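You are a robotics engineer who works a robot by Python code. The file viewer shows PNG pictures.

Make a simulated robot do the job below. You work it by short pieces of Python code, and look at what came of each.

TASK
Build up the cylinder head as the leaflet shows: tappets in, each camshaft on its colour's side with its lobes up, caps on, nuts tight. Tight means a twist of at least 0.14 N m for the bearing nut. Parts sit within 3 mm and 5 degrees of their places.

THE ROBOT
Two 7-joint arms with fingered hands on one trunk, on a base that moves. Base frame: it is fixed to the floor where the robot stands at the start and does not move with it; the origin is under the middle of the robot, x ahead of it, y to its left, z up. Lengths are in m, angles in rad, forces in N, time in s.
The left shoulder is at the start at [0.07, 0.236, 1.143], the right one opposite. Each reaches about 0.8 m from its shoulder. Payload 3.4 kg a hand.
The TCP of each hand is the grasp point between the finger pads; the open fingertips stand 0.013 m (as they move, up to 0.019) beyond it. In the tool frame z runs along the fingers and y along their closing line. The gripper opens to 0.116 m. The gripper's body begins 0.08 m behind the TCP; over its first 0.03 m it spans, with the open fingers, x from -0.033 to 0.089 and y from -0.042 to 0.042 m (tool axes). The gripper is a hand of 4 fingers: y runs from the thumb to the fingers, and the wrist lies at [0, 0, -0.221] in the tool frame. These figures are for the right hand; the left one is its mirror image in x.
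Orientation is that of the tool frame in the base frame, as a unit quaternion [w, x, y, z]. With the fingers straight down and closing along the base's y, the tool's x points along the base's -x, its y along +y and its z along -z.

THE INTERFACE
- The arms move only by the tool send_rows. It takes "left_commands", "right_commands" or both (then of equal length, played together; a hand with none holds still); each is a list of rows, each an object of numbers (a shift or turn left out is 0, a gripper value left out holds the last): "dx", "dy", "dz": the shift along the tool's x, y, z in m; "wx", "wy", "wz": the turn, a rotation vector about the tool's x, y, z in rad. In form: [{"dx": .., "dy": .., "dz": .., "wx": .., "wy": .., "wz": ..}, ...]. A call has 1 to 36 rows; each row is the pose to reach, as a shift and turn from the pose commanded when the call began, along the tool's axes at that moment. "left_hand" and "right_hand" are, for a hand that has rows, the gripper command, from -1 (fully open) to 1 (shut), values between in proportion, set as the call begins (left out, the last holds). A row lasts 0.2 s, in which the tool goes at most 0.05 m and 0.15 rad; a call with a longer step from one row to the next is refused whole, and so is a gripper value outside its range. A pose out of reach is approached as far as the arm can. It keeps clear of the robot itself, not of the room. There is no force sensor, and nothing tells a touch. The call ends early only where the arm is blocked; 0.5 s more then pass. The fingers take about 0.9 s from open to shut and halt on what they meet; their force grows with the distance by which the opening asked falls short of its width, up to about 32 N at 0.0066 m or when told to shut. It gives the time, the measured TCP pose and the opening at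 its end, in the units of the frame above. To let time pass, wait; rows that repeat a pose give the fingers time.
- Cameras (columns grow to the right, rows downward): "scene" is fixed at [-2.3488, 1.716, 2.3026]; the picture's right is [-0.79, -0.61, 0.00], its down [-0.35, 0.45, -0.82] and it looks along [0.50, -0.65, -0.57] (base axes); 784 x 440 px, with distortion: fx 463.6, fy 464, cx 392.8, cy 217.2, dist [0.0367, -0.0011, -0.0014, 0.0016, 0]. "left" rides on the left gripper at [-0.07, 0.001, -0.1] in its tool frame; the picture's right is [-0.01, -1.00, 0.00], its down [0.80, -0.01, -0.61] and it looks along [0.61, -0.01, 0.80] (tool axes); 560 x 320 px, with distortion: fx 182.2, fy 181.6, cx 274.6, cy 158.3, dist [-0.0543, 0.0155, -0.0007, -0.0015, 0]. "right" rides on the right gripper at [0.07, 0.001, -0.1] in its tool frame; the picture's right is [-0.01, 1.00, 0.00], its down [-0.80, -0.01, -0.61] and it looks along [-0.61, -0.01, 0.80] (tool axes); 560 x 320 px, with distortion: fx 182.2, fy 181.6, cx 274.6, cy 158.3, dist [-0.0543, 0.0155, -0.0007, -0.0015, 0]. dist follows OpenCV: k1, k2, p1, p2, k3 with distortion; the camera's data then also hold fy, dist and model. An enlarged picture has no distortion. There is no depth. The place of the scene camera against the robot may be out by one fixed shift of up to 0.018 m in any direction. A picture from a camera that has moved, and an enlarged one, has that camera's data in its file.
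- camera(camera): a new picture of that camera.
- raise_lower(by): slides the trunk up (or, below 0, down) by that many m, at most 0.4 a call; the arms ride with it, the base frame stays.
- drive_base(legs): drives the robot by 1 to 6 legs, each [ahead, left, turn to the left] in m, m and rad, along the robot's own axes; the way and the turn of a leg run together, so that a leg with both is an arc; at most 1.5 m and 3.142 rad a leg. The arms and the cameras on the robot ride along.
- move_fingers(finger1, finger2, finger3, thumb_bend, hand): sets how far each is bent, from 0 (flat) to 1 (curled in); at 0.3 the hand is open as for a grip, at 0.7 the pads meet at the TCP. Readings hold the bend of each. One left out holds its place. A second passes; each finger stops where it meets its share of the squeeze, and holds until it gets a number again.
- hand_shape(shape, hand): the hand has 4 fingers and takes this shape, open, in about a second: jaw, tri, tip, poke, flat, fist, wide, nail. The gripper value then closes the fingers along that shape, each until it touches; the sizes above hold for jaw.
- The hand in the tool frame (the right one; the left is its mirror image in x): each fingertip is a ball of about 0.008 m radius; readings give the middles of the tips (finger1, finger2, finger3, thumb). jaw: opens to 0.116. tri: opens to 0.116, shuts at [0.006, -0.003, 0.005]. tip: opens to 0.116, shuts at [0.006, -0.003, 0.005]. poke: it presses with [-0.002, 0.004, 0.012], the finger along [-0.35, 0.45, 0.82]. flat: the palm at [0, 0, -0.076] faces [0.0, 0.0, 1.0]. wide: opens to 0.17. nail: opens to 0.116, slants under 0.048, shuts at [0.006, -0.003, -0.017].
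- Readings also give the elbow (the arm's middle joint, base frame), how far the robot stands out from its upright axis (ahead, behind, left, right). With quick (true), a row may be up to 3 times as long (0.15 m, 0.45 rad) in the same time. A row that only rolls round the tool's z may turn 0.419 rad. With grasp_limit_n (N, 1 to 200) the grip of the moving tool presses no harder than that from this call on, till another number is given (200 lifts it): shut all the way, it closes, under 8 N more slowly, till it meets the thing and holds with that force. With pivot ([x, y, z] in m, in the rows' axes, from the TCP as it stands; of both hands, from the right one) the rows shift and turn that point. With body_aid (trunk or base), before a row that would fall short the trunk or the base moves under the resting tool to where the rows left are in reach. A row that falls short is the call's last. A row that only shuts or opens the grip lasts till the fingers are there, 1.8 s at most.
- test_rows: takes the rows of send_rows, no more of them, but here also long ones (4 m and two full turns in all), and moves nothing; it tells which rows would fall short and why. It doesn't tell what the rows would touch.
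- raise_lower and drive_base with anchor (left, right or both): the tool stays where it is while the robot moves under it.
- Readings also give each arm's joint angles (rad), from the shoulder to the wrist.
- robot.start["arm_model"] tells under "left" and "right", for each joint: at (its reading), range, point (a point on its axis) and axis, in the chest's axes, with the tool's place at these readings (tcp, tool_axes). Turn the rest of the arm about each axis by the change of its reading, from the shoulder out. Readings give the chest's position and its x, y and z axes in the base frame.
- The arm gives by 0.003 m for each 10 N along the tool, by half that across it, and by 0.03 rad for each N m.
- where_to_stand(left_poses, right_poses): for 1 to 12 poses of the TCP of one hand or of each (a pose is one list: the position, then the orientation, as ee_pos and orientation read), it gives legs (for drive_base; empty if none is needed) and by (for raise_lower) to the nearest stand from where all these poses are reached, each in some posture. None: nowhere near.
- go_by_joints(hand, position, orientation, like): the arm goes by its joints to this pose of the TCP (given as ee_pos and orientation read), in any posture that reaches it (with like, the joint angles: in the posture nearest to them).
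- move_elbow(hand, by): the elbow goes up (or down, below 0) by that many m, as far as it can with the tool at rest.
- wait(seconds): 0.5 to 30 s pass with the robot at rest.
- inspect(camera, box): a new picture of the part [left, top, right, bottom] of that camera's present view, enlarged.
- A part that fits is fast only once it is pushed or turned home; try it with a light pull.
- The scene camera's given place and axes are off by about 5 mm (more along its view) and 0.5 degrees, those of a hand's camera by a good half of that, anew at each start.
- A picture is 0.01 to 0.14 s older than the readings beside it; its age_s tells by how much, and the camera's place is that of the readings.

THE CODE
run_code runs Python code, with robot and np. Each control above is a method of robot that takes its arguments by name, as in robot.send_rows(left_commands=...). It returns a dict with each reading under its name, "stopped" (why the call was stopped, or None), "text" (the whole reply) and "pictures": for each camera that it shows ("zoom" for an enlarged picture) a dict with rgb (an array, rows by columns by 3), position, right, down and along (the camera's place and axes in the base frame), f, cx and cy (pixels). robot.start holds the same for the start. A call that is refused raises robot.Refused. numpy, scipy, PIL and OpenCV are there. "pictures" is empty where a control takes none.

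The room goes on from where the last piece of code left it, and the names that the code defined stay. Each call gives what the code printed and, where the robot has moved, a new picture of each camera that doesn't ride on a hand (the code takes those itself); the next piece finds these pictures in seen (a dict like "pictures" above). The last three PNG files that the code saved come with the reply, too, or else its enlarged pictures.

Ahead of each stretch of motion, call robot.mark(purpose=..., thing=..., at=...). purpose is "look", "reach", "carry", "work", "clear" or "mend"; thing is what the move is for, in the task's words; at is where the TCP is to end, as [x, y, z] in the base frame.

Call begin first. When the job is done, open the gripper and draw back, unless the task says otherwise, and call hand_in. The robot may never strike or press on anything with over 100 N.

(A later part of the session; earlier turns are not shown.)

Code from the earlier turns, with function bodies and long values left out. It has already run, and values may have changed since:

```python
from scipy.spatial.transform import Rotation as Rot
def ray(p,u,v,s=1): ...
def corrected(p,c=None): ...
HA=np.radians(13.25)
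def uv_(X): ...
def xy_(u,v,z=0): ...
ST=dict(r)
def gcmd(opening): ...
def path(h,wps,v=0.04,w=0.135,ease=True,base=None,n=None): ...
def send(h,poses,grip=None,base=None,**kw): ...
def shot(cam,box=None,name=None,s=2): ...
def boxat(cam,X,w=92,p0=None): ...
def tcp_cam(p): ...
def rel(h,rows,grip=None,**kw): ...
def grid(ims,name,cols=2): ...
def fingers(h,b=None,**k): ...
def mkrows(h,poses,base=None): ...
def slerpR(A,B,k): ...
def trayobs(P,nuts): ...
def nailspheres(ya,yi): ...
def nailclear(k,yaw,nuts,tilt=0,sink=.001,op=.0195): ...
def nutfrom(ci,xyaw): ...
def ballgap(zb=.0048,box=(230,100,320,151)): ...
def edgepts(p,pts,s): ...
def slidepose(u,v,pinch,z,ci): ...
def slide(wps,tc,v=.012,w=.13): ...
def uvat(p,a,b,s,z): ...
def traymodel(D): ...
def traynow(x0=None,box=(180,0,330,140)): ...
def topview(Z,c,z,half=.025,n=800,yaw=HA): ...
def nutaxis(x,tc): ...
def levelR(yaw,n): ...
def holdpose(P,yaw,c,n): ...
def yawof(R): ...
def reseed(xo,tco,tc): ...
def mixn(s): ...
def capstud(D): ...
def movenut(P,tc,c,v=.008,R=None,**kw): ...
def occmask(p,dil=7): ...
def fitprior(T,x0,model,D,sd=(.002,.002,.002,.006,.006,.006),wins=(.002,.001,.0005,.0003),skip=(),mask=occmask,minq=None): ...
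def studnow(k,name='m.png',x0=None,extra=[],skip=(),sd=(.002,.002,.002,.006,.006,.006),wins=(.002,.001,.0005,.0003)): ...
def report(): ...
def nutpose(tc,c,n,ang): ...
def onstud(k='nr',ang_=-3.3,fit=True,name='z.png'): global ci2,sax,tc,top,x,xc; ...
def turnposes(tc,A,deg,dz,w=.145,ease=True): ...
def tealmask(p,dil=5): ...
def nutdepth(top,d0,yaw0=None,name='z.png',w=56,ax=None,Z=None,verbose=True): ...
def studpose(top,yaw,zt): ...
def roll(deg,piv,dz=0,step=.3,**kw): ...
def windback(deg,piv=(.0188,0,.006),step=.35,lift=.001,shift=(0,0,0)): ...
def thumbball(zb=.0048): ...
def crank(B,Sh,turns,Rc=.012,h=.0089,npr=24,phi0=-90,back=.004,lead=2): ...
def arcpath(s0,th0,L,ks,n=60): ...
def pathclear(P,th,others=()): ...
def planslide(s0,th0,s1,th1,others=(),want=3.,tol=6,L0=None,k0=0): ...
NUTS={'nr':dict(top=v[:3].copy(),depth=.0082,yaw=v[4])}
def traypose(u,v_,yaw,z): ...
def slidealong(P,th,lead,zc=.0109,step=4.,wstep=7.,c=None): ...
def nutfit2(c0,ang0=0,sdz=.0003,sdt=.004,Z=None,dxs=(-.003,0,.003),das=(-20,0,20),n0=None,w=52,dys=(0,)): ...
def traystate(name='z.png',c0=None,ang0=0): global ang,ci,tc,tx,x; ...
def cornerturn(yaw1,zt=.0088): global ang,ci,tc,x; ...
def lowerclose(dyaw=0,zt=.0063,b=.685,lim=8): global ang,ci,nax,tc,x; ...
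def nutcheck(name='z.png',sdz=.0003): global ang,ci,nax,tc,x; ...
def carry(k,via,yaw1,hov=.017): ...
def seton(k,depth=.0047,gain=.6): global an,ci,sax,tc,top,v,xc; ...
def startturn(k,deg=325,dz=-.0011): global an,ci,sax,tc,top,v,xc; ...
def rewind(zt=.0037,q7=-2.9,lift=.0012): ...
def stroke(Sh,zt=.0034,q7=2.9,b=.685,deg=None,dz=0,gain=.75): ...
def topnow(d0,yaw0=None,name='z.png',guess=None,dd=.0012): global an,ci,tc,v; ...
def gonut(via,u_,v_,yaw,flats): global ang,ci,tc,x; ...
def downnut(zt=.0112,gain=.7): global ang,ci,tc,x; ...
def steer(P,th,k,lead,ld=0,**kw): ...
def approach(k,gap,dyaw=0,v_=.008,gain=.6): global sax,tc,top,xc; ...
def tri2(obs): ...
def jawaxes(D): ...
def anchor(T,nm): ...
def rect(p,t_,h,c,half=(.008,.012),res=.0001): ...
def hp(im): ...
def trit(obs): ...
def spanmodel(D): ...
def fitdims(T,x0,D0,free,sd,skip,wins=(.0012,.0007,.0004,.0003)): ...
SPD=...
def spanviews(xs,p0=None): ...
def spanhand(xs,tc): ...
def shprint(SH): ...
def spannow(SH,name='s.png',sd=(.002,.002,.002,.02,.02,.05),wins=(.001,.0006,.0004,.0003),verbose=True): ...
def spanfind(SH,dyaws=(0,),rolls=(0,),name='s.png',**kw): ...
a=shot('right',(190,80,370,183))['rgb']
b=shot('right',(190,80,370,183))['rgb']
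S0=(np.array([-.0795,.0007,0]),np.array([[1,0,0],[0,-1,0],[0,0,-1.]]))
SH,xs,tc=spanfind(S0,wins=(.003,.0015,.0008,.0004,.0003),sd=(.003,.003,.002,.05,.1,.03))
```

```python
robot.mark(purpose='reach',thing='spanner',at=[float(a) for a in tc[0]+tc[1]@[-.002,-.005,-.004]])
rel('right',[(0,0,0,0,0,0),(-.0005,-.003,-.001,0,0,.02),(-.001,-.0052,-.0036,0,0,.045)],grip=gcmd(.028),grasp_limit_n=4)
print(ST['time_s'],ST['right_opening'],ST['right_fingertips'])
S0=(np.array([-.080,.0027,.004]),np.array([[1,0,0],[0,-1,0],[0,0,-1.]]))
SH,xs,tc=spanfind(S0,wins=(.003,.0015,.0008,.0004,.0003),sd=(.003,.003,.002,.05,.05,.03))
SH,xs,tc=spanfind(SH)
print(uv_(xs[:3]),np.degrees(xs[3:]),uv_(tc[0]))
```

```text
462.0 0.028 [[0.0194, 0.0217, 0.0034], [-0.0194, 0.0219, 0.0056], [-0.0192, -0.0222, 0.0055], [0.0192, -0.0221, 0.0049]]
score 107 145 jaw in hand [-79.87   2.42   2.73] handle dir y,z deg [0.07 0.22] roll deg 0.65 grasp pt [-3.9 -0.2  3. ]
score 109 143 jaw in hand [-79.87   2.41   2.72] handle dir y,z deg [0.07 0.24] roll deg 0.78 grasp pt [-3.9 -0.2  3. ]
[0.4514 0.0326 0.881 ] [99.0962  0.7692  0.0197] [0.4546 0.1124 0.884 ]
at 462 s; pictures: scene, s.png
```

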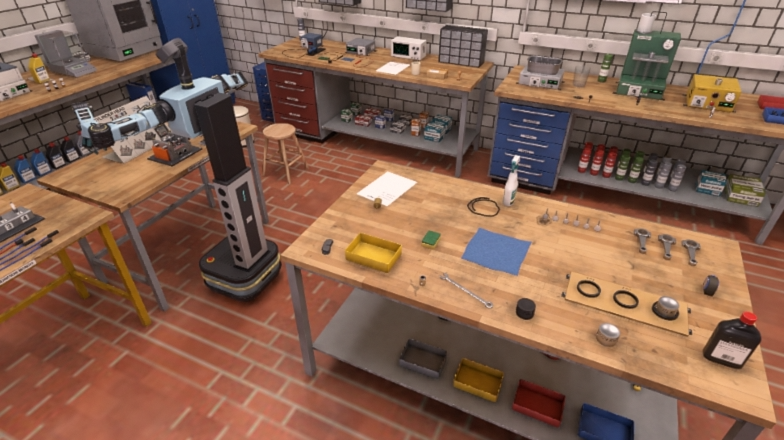

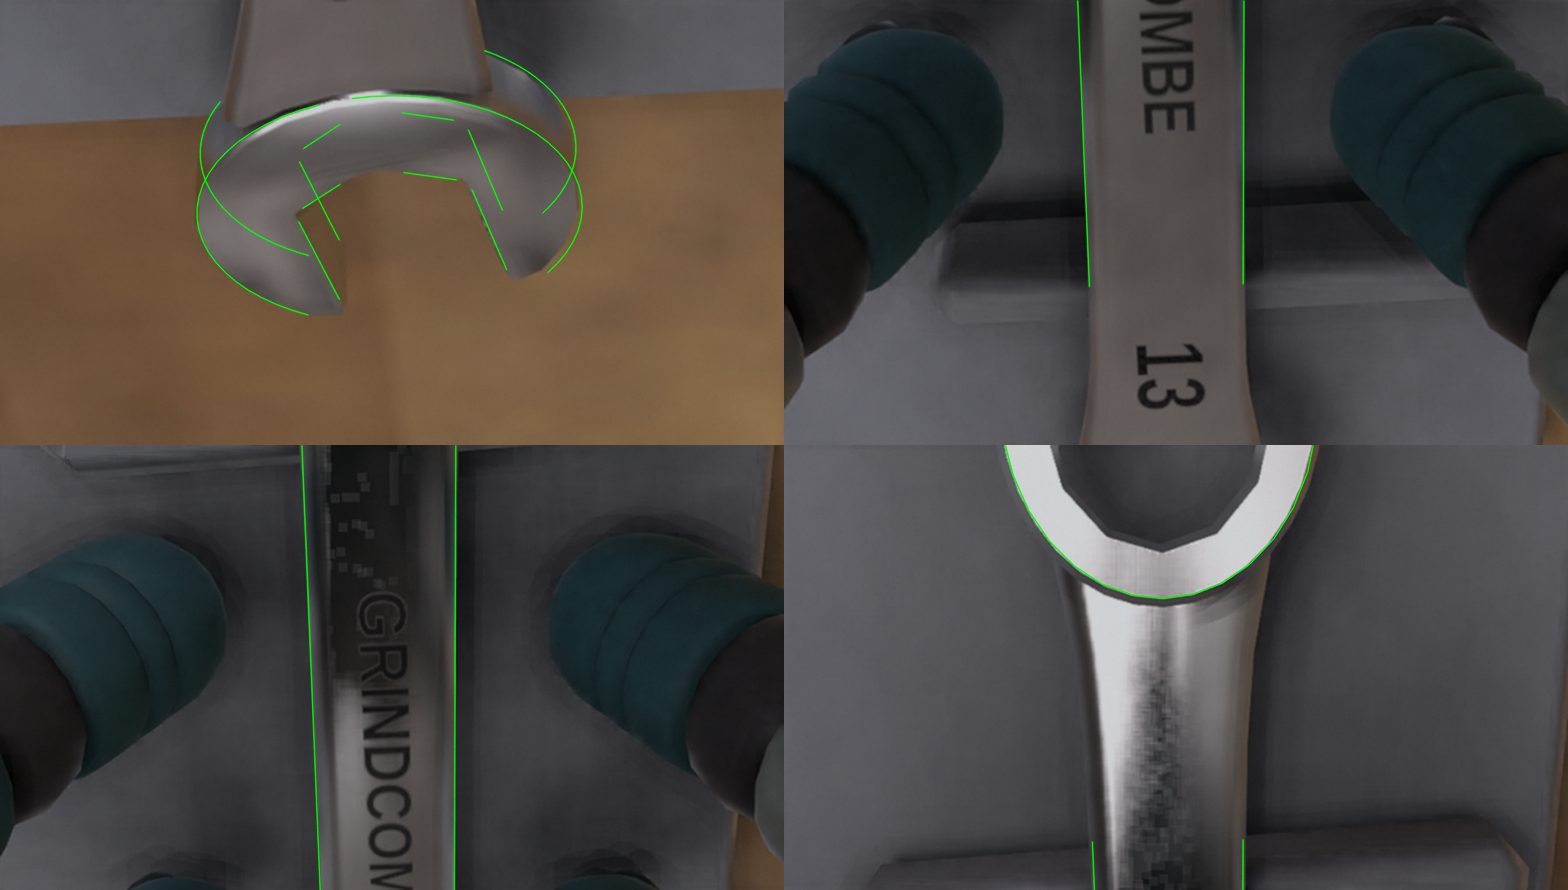

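```python
robot.mark(purpose='reach',thing='spanner',at=[float(a) for a in tc[0]])
rel('right',[(0,0,0,0,0,0)],grip=1.0,grasp_limit_n=4)
print(ST['time_s'],ST['right_opening'],ST['right_bend'],ST['right_fingertips'])
SH,xs,tc=spanfind(SH,rolls=(0,15,-15))
```

```text
463.4 0.0089 [0.66, 0.66, 0.67, 0.67] [[0.018, 0.0135, 0.0034], [-0.0191, 0.0134, 0.0052], [-0.0194, -0.0135, 0.0045], [0.0192, -0.0116, 0.0038]]
score 95 124 jaw in hand [-80.07   1.43   2.55] handle dir y,z deg [1.46 0.39] roll deg 0.32 grasp pt [-4.   0.6  3.1]
at 463 s; pictures: scene, s.png
```

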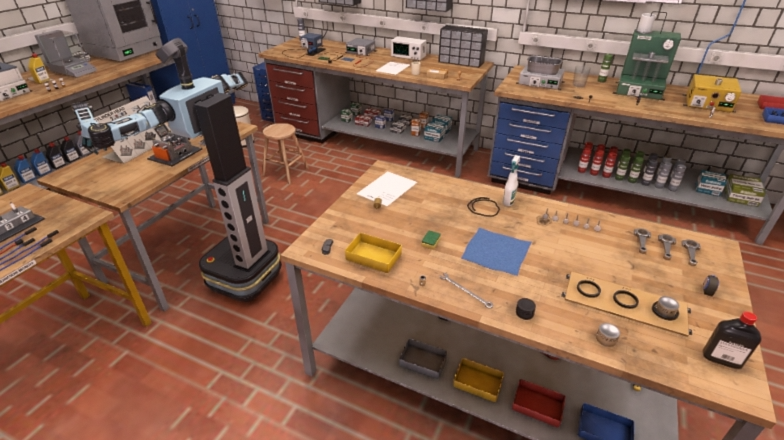

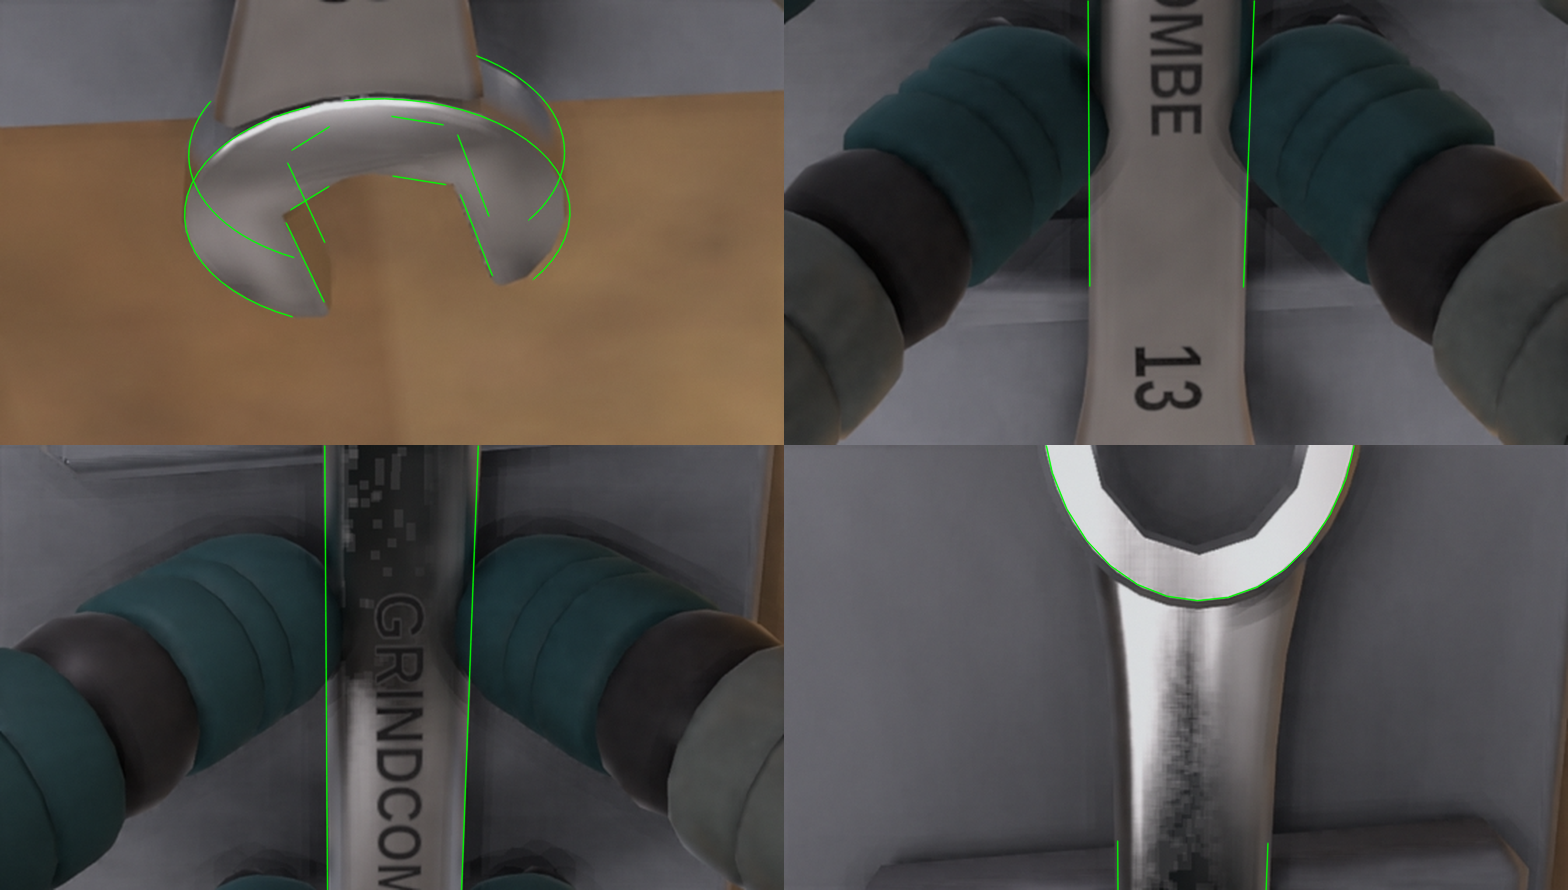

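```python
robot.mark(purpose='carry',thing='spanner',at=[float(a) for a in tc[0]+[0,0,.012]])
rel('right',[(0,0,-z,0,0,0) for z in (.002,.005,.009,.012)])
print(ST['time_s'],ST['right_opening'],ST['right_bend'],ST['right_fingertips'])
SH,xs,tc=spanfind(SH,rolls=(0,15,-15))
```

```text
464.7 0.009 [0.66, 0.66, 0.67, 0.67] [[0.018, 0.0135, 0.0034], [-0.0191, 0.0134, 0.0052], [-0.0194, -0.0135, 0.0045], [0.0192, -0.0116, 0.0038]]
score 88 120 jaw in hand [-80.07   1.25   3.73] handle dir y,z deg [ 1.66 -0.36] roll deg 0.14 grasp pt [-4.   0.7  3.2]
at 465 s; pictures: scene, s.png
```

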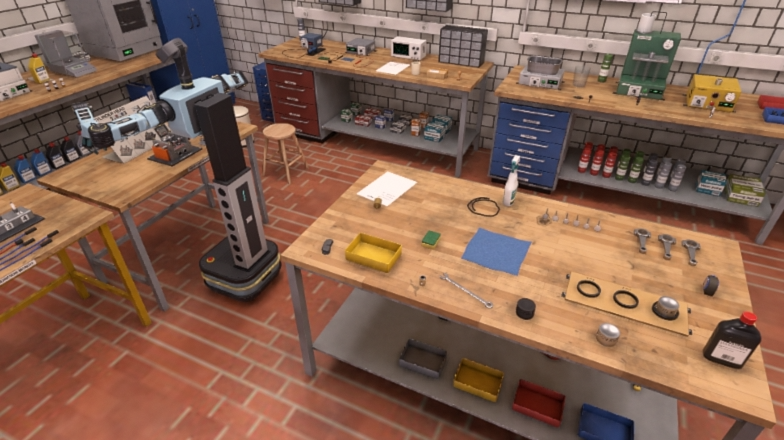

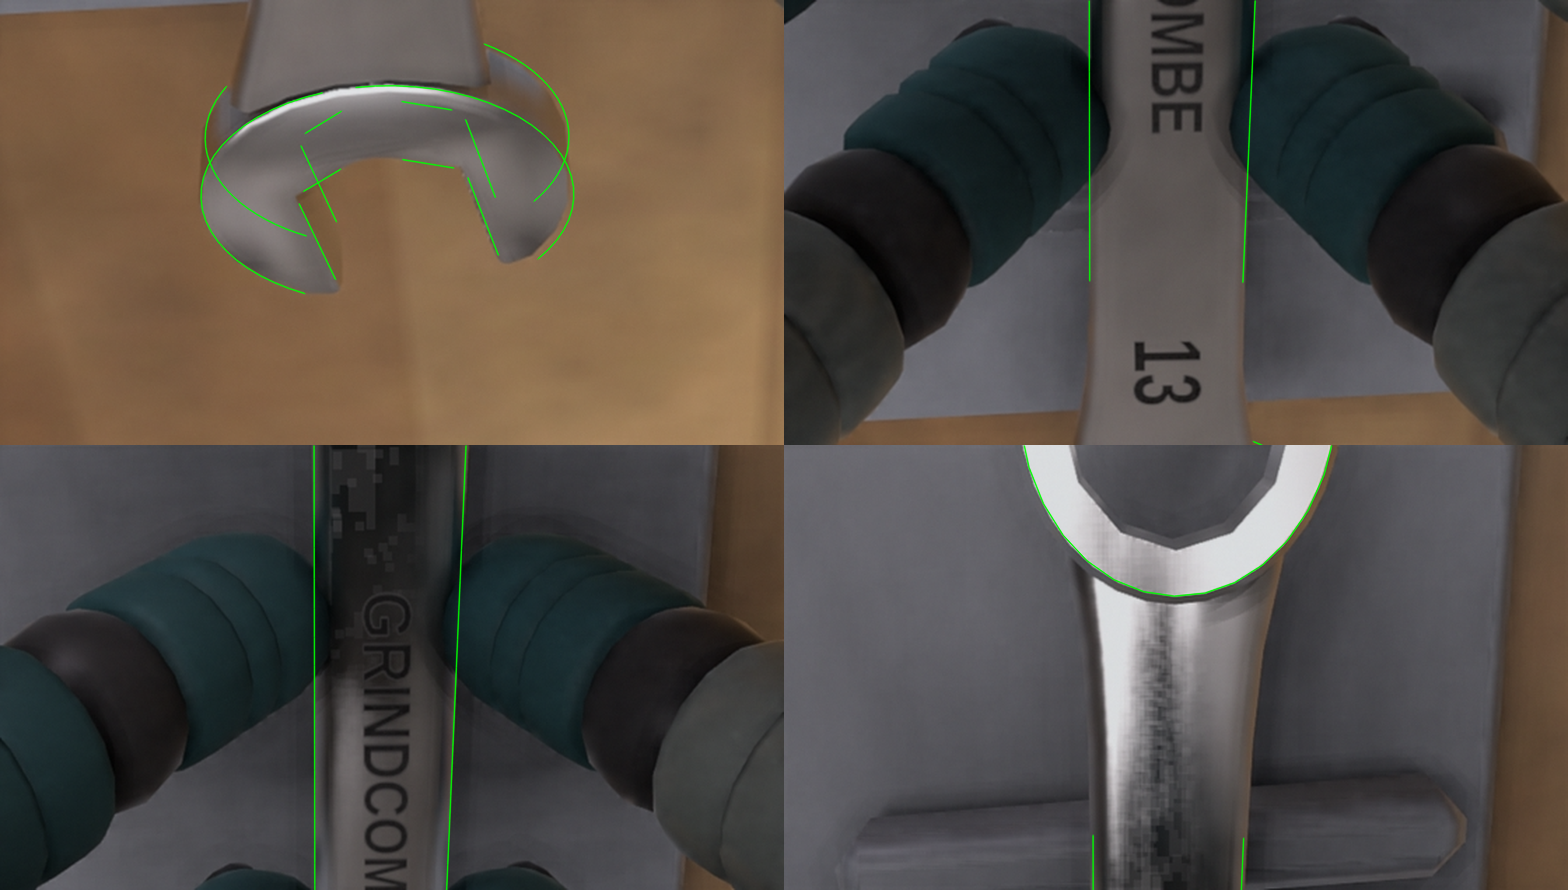

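```python
PS=shot('scene',(70,85,200,170),name='sc.png',s=2)
PL=shot('left',name='l.png',s=2)
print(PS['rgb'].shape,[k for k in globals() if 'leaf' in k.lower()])
```

```text
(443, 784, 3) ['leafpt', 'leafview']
at 465 s; pictures: sc.png, l.png
```

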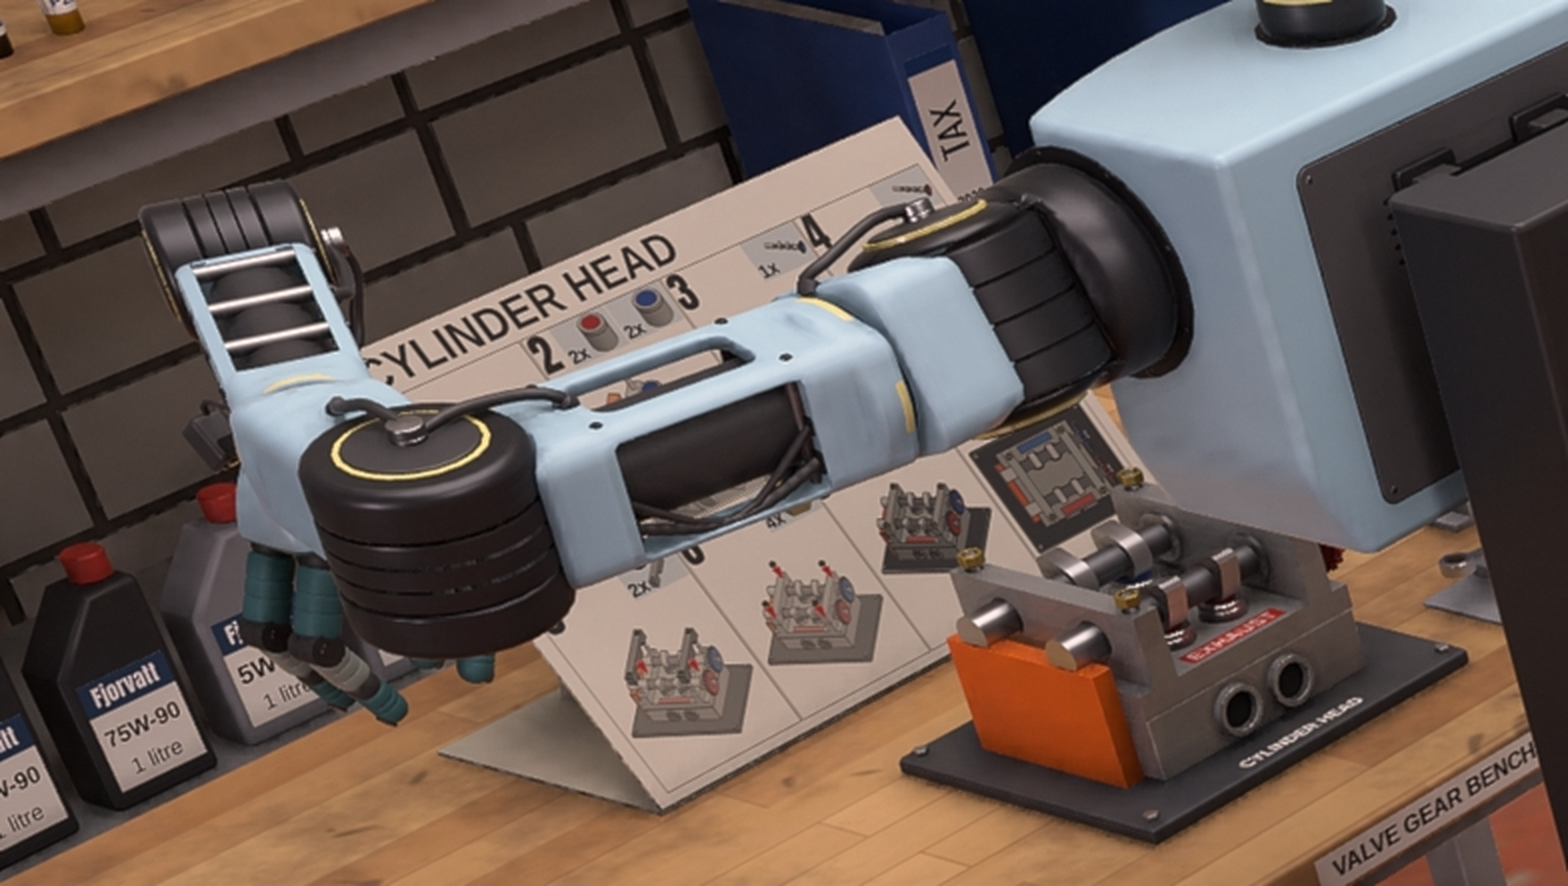

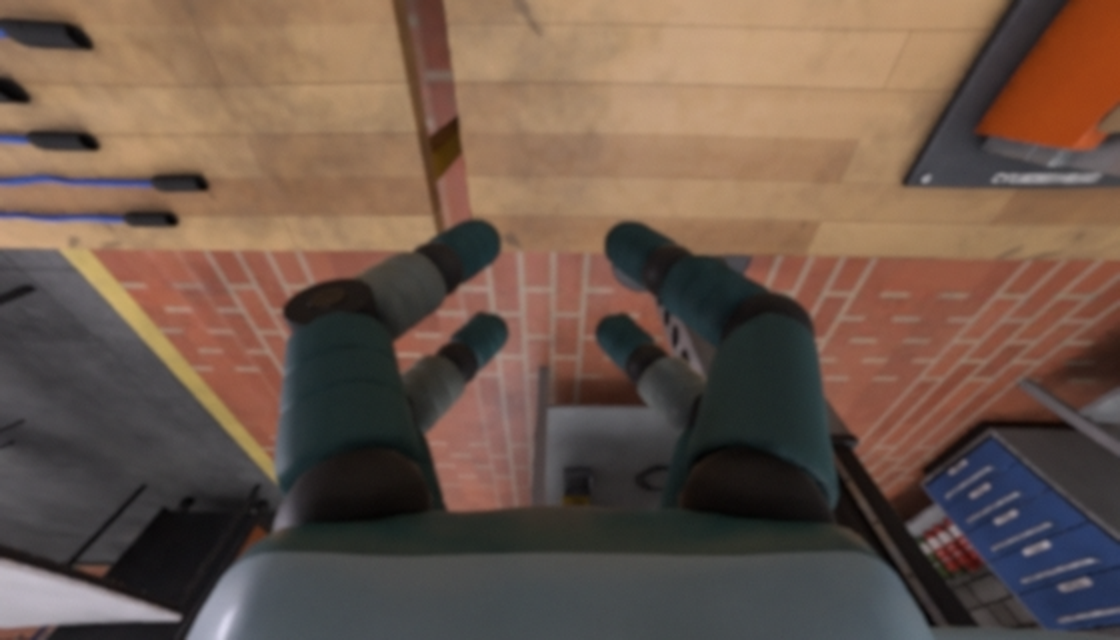

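```python
q=corrected(PS)
def R_(x,y): return ray(q,x/2,y/2)
def onz_(x,y,z): o,d=R_(x,y); return o+d*(z-o[2])/d[2]
A=onz_(662,810,.8612); B=onz_(945,657,.8612); C=onz_(440,752,.8612)
print('foot',uv_(A),uv_(B),'back',uv_(C))
e=(B-A)/np.linalg.norm(B-A); print('dir',uv_(e))
for x,y in ((535,645),(560,682)):
    o,d=R_(x,y); X=o+d*((A-o)@e)/(d@e); w=uv_(X-A); print(uv_(X),'lean',np.degrees(np.arctan2(w[0],w[2])))
for nm,(x,y) in dict(nl=(1128,592),fl=(971,550),fr=(1130,470)).items(): print(nm,uv_(onz_(x,y,.9875)))
```

```text
foot [0.7147 0.5863 0.8612] [0.7184 0.3703 0.8612] back [0.8994 0.5924 0.8612]
dir [ 0.017  -0.9999  0.    ]
[0.7732 0.5873 0.9595] lean 30.746762793476528
[0.7634 0.5872 0.937 ] lean 32.73210614179636
nl [0.4572 0.4253 0.9875]
fl [0.5859 0.4239 0.9875]
fr [0.5846 0.3012 0.9875]
at 465 s; pictures: none, as the robot has not moved
```

```python
ZH=np.array([0,0,1.])
def spanR(psi,p):
    "spanner axes; psi: world azimuth from nut to throat, p: handle pitched up about the jaw-face normal"
    mh=-np.array([np.cos(psi),np.sin(psi),0]); mw=mh*np.cos(p)-ZH*np.sin(p); nw=np.cross(ZH,mh); m,n=jawaxes(SPD)
    return np.c_[mw,nw,np.cross(mw,nw)]@np.c_[m,n,ZH].T,mh
def spantool(A,psi,p,off,SH,lift=0,side=0):
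    "tool pose: A on nut axis at jaw mid-plane height; nut centre lies off ahead of the jaw's origin"
    Rs,mh=spanR(psi,p); m,n=jawaxes(SPD); o=A-Rs@m*.002-mh*(off-.002)+ZH*lift+np.cross(ZH,mh)*side; Rt=Rs@SH[1].T
    return o-Rt@SH[0],Rt
def nutmid(k,depth=None):
    N=NUTS[k]; d=N['depth'] if depth is None else depth
    return N['top']+[0,0,-d+.00325]
k='nl'; psi=NUTS[k]['yaw']+np.radians(30+60); print(np.degrees(psi-HA))
A=nutmid(k); P1=spantool(A,psi,np.radians(8),.020,SH,lift=.025); print(uv_(P1[0]))
tc=tcp_cam(shot('right'))
wps=[(xy_(.455,.135,1.0),slerpR(tc[1],P1[1],.1)),(xy_(.44,.27,1.055),slerpR(tc[1],P1[1],.4)),(xy_(.42,.45,1.05),slerpR(tc[1],P1[1],.9)),P1]
ps=path('right',wps,base=tc); print(len(ps))
r=robot.test_rows(right_commands=mkrows('right',ps,tc)); print(r['text']); print({a:b for a,b in r.items() if a!='text'})
print(robot.start['arm_model']['right'])
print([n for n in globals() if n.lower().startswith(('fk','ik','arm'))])
```

```text
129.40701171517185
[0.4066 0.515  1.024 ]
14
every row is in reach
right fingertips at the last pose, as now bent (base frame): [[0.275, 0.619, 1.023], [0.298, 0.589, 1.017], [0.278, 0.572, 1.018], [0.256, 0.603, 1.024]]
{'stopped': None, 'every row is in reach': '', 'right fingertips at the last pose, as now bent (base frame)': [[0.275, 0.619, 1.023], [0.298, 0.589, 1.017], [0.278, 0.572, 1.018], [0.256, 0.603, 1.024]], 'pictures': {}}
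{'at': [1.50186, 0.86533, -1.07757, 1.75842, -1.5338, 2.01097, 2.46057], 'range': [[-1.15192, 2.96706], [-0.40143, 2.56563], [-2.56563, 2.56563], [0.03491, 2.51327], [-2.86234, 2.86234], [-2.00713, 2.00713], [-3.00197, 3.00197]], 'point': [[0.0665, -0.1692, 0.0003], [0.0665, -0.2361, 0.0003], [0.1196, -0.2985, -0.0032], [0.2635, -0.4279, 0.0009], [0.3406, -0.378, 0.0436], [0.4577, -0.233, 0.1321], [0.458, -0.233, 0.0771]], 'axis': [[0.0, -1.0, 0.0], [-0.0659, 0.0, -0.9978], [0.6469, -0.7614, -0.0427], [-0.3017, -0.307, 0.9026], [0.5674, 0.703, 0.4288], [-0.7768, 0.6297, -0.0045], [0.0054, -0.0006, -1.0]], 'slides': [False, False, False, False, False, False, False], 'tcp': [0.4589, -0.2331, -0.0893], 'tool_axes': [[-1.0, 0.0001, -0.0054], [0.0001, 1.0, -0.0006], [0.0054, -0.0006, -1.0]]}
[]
at 465 s; pictures: scene
```

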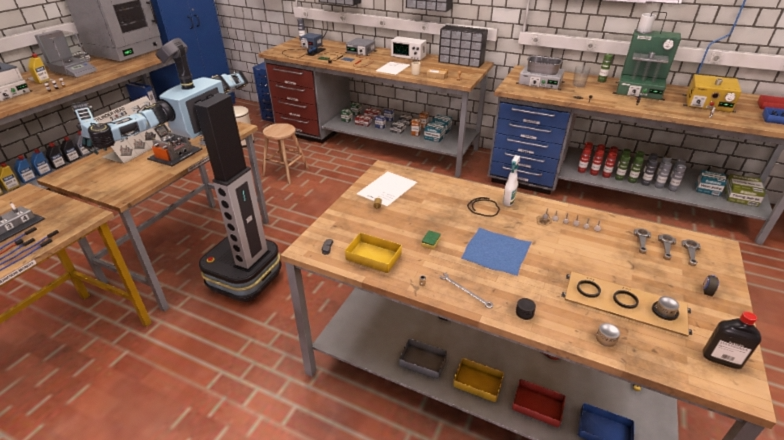

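```python
AM=robot.start['arm_model']['right']
def fk(q,jac=False):
    T=np.eye(4); pts=[];axs=[]
    for i in range(7):
        p=np.array(AM['point'][i]); a=np.array(AM['axis'][i]); a/=np.linalg.norm(a); pts.append(T[:3,:3]@p+T[:3,3]); axs.append(T[:3,:3]@a)
        R=Rot.from_rotvec(a*(q[i]-AM['at'][i])).as_matrix(); M=np.eye(4); M[:3,:3]=R; M[:3,3]=p-R@p; T=T@M
    C=np.array(ST['chest axes']).T; c=np.array(ST['chest position']); P=T[:3,:3]@AM['tcp']+T[:3,3]; Rt=T[:3,:3]@np.array(AM['tool_axes']).T
    J=np.array([np.r_[C@np.cross(a,P-p),C@a] for a,p in zip(axs,pts)]).T
    return (C@P+c,C@Rt,J,[C@p+c for p in pts]) if jac else (C@P+c,C@Rt)
def ik(q,P,R):
    q=np.array(q,float)
    for _ in range(30):
        p,r,J,_p=fk(q,True); e=np.r_[P-p,Rot.from_matrix(R@r.T).as_rotvec()]
        if np.abs(e).max()<1e-4: break
        q+=np.linalg.pinv(J)@e*min(1,.2/np.abs(e).max())
    return q
q0=np.array(ST['right_joint angles']); print(fk(q0)[0],ST['right_ee_pos'])
for k,pp in (('nl',8),('fl',8),('fr',13),('nr',13)):
    q=q0.copy(); A=nutmid(k)
    for P in path('right',wps[:2]+[spantool(A,HA+np.radians(130),np.radians(pp),.002,SH)],base=tc): q=ik(q,*P)
    print(k,'corners at',np.round((np.degrees(NUTS[k]['yaw']-HA)+30)%60+np.array([60,120,180]),1))
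    for d in range(130,-220,-10):
        P=spantool(A,HA+np.radians(d),np.radians(pp),.002,SH); q=ik(q,*P)
        if d%40==10: print('  ',d,np.round(q,2),np.round(uv_(fk(q,True)[3][3]),2))
```

```text
[0.4162 0.212  0.8978] [0.4154, 0.2122, 0.8971]
nl corners at [ 69.4 129.4 189.4]
   130 [ 1.13  0.29 -1.49  1.82 -1.89  1.53 -2.1 ] [0.39 0.18 1.21]
   90 [ 1.1   0.26 -1.41  1.68 -1.99  1.52 -1.53] [0.39 0.19 1.21]
   50 [ 1.07  0.3  -1.33  1.63 -2.1   1.55 -0.95] [0.38 0.17 1.2 ]
   10 [ 1.    0.39 -1.25  1.69 -2.19  1.64 -0.33] [0.37 0.15 1.19]
   -30 [ 0.89  0.49 -1.15  1.84 -2.27  1.78  0.33] [0.35 0.12 1.17]
   -70 [ 0.73  0.53 -1.03  1.99 -2.31  1.95  1.04] [0.32 0.11 1.15]
   -110 [ 0.55  0.44 -0.93  2.09 -2.38  2.12  1.76] [0.29 0.13 1.11]
   -150 [ 0.39  0.23 -0.85  2.09 -2.53  2.23  2.42] [0.26 0.19 1.08]
   -190 [ 0.29 -0.01 -0.78  1.98 -2.75  2.23  2.98] [0.24 0.25 1.07]
fl corners at [109.9 169.9 229.9]
   130 [ 1.22  0.13 -1.42  1.24 -1.81  1.5  -2.51] [0.4  0.22 1.23]
   90 [ 1.23  0.03 -1.37  1.01 -1.88  1.43 -1.96] [0.4  0.25 1.24]
   50 [ 1.24  0.02 -1.34  0.87 -1.96  1.39 -1.38] [0.4  0.25 1.24]
   10 [ 1.22  0.12 -1.31  0.95 -2.05  1.43 -0.71] [0.4  0.22 1.24]
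   -30 [ 1.16  0.28 -1.27  1.17 -2.13  1.56  0.03] [0.39 0.18 1.23]
   -70 [ 1.06  0.38 -1.19  1.41 -2.17  1.72  0.79] [0.38 0.15 1.21]
   -110 [ 0.94  0.38 -1.08  1.56 -2.2   1.88  1.57] [0.36 0.15 1.18]
   -150 [ 0.82  0.26 -0.98  1.58 -2.25  1.97  2.3 ] [0.35 0.18 1.15]
   -190 [ 0.77  0.07 -0.87  1.46 -2.37  1.96  2.95] [0.35 0.23 1.14]
fr corners at [ 99. 159. 219.]
   130 [ 1.18  0.54 -1.35  1.5  -1.69  1.5  -2.68] [0.37 0.11 1.24]
   90 [ 1.17  0.49 -1.31  1.38 -1.78  1.4  -2.07] [0.38 0.12 1.23]
   50 [ 1.17  0.5  -1.29  1.32 -1.91  1.34 -1.43] [0.38 0.12 1.23]
   10 [ 1.15  0.56 -1.26  1.34 -2.05  1.38 -0.75] [0.37 0.11 1.23]
   -30 [ 1.11  0.64 -1.22  1.45 -2.15  1.52 -0.05] [0.36 0.09 1.23]
   -70 [ 1.03  0.69 -1.15  1.58 -2.18  1.71  0.66] [0.34 0.07 1.22]
   -110 [ 0.92  0.68 -1.05  1.67 -2.14  1.89  1.41] [0.33 0.08 1.2 ]
   -150 [ 0.82  0.58 -0.92  1.69 -2.09  1.99  2.15] [0.33 0.1  1.17]
   -190 [ 0.75  0.43 -0.8   1.62 -2.12  1.99  2.84] [0.33 0.13 1.15]
nr corners at [100.7 160.7 220.7]
   130 [ 1.08  0.77 -1.4   2.07 -1.78  1.46 -2.34] [0.33 0.06 1.23]
   90 [ 1.05  0.75 -1.34  1.99 -1.89  1.39 -1.71] [0.34 0.06 1.22]
   50 [ 1.02  0.78 -1.28  1.95 -2.02  1.39 -1.09] [0.33 0.06 1.22]
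   10 [ 0.97  0.84 -1.22  1.97 -2.15  1.47 -0.44] [0.31 0.04 1.22]
   -30 [ 0.89  0.92 -1.16  2.05 -2.21  1.62  0.22] [0.29 0.03 1.22]
   -70 [ 0.79  0.96 -1.08  2.14 -2.19  1.79  0.93] [0.28 0.02 1.21]
   -110 [ 0.67  0.92 -0.99  2.21 -2.12  1.93  1.69] [0.27 0.03 1.19]
   -150 [ 0.55  0.79 -0.89  2.22 -2.05  2.01  2.44] [0.27 0.05 1.16]
   -190 [ 0.47  0.61 -0.79  2.16 -2.09  2.02  3.13] [0.27 0.09 1.12]
at 465 s; pictures: none, as the robot has not moved
```

```python
def teststroke(k,psi0,deg,pp,pre=None):
    A=nutmid(k); tc=tcp_cam(shot('right')); P0=spantool(A,HA+np.radians(psi0),np.radians(pp),.002,SH)
    ps=(pre or [])+[P0]+[spantool(A,HA+np.radians(psi0-d),np.radians(pp),.002,SH) for d in np.arange(12,deg+1,12)]
    r=robot.test_rows(right_commands=mkrows('right',ps,tc)); print(k,psi0,deg,'|',r['text'].split('right fingertips')[0][:420].strip())
pre=[(wps[0][0],tc[1]),(wps[1][0],tc[1])]
for k,pp,L in (('nl',8,(129.4,189.4)),('fl',8,(109.9,169.9)),('fr',13,(99,159)),('nr',13,(100.7,160.7))):
    for a in L: teststroke(k,a,312,pp,pre)
```

```text
nl 129.4 312 | every row is in reach
nl 189.4 312 | every row is in reach
fl 109.9 312 | every row is in reach
fl 169.9 312 | right hand would fall short: row 3 (row 3: joint 7 at its end (1 is at the shoulder); short by 0.012 m and 0.07 rad; another posture of the arm reaches the last pose; with body_aid the robot looks for a place from which the rows are in reach)
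fr 99 312 | every row is in reach
fr 159 312 | right hand would fall short: row 3, 4 (row 3: joint 7 at its end (1 is at the shoulder); short by 0.01 m and 0.087 rad; another posture of the arm reaches the last pose; with body_aid the robot looks for a place from which the rows are in reach)
nr 100.7 312 | right hand would fall short: row 27, 28, 29 (row 27: joint 6, 7 at its end (1 is at the shoulder); short by 0.006 m and 0.087 rad; another posture of the arm reaches the last pose; with body_aid the robot looks for a place from which the rows are in reach)
nr 160.7 312 | every row is in reach
at 465 s; pictures: scene
```

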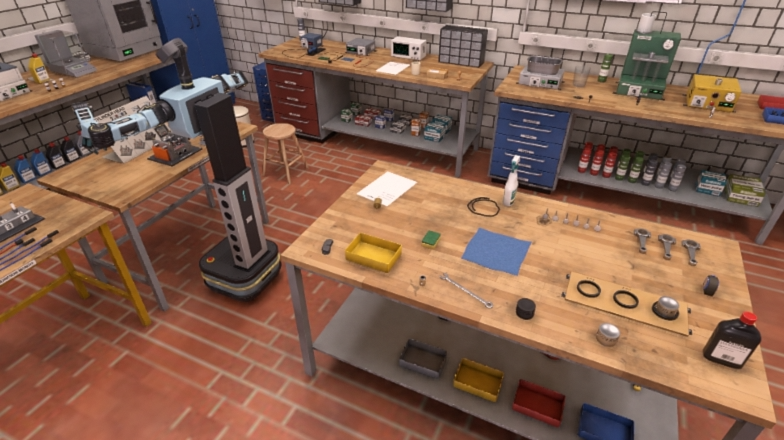

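```python
k='nl'; psi=HA+np.radians(129.4); A=nutmid(k); PP=np.radians(8)
tc=tcp_cam(shot('right'))
P0=spantool(A,psi,PP,.026,SH,lift=.032); P1=spantool(A,psi,PP,.022,SH,lift=.007)
wps=[(xy_(.455,.125,.99),slerpR(tc[1],P1[1],.05)),(xy_(.445,.24,1.05),slerpR(tc[1],P1[1],.35)),(xy_(.415,.45,1.05),slerpR(tc[1],P1[1],.9)),P0]
ps=path('right',wps,base=tc,v=.035); ps=ps[:-1]+path('right',[P1],base=ps[-2],v=.012)
robot.mark(purpose='carry',thing='spanner',at=[float(a) for a in P1[0]])
send('right',ps,base=tc); print(len(ps),ST['time_s'],ST['right_joint angles'],ST['right_opening'])
SH,xs,tc=spanfind(SH)
p=shot('right',name='r.png')
Z=shot('right',boxat('right',A,w=70),name='z.png',s=2)
```

```text
19 469.3 [1.14, 0.243, -1.489, 1.829, -1.895, 1.55, -2.032] 0.0093
score 81 117 jaw in hand [-80.1    1.38   4.05] handle dir y,z deg [ 1.65 -0.43] roll deg 0.14 grasp pt [-4.1  0.8  3.5]
at 469 s; pictures: scene, s.png, r.png, z.png
```

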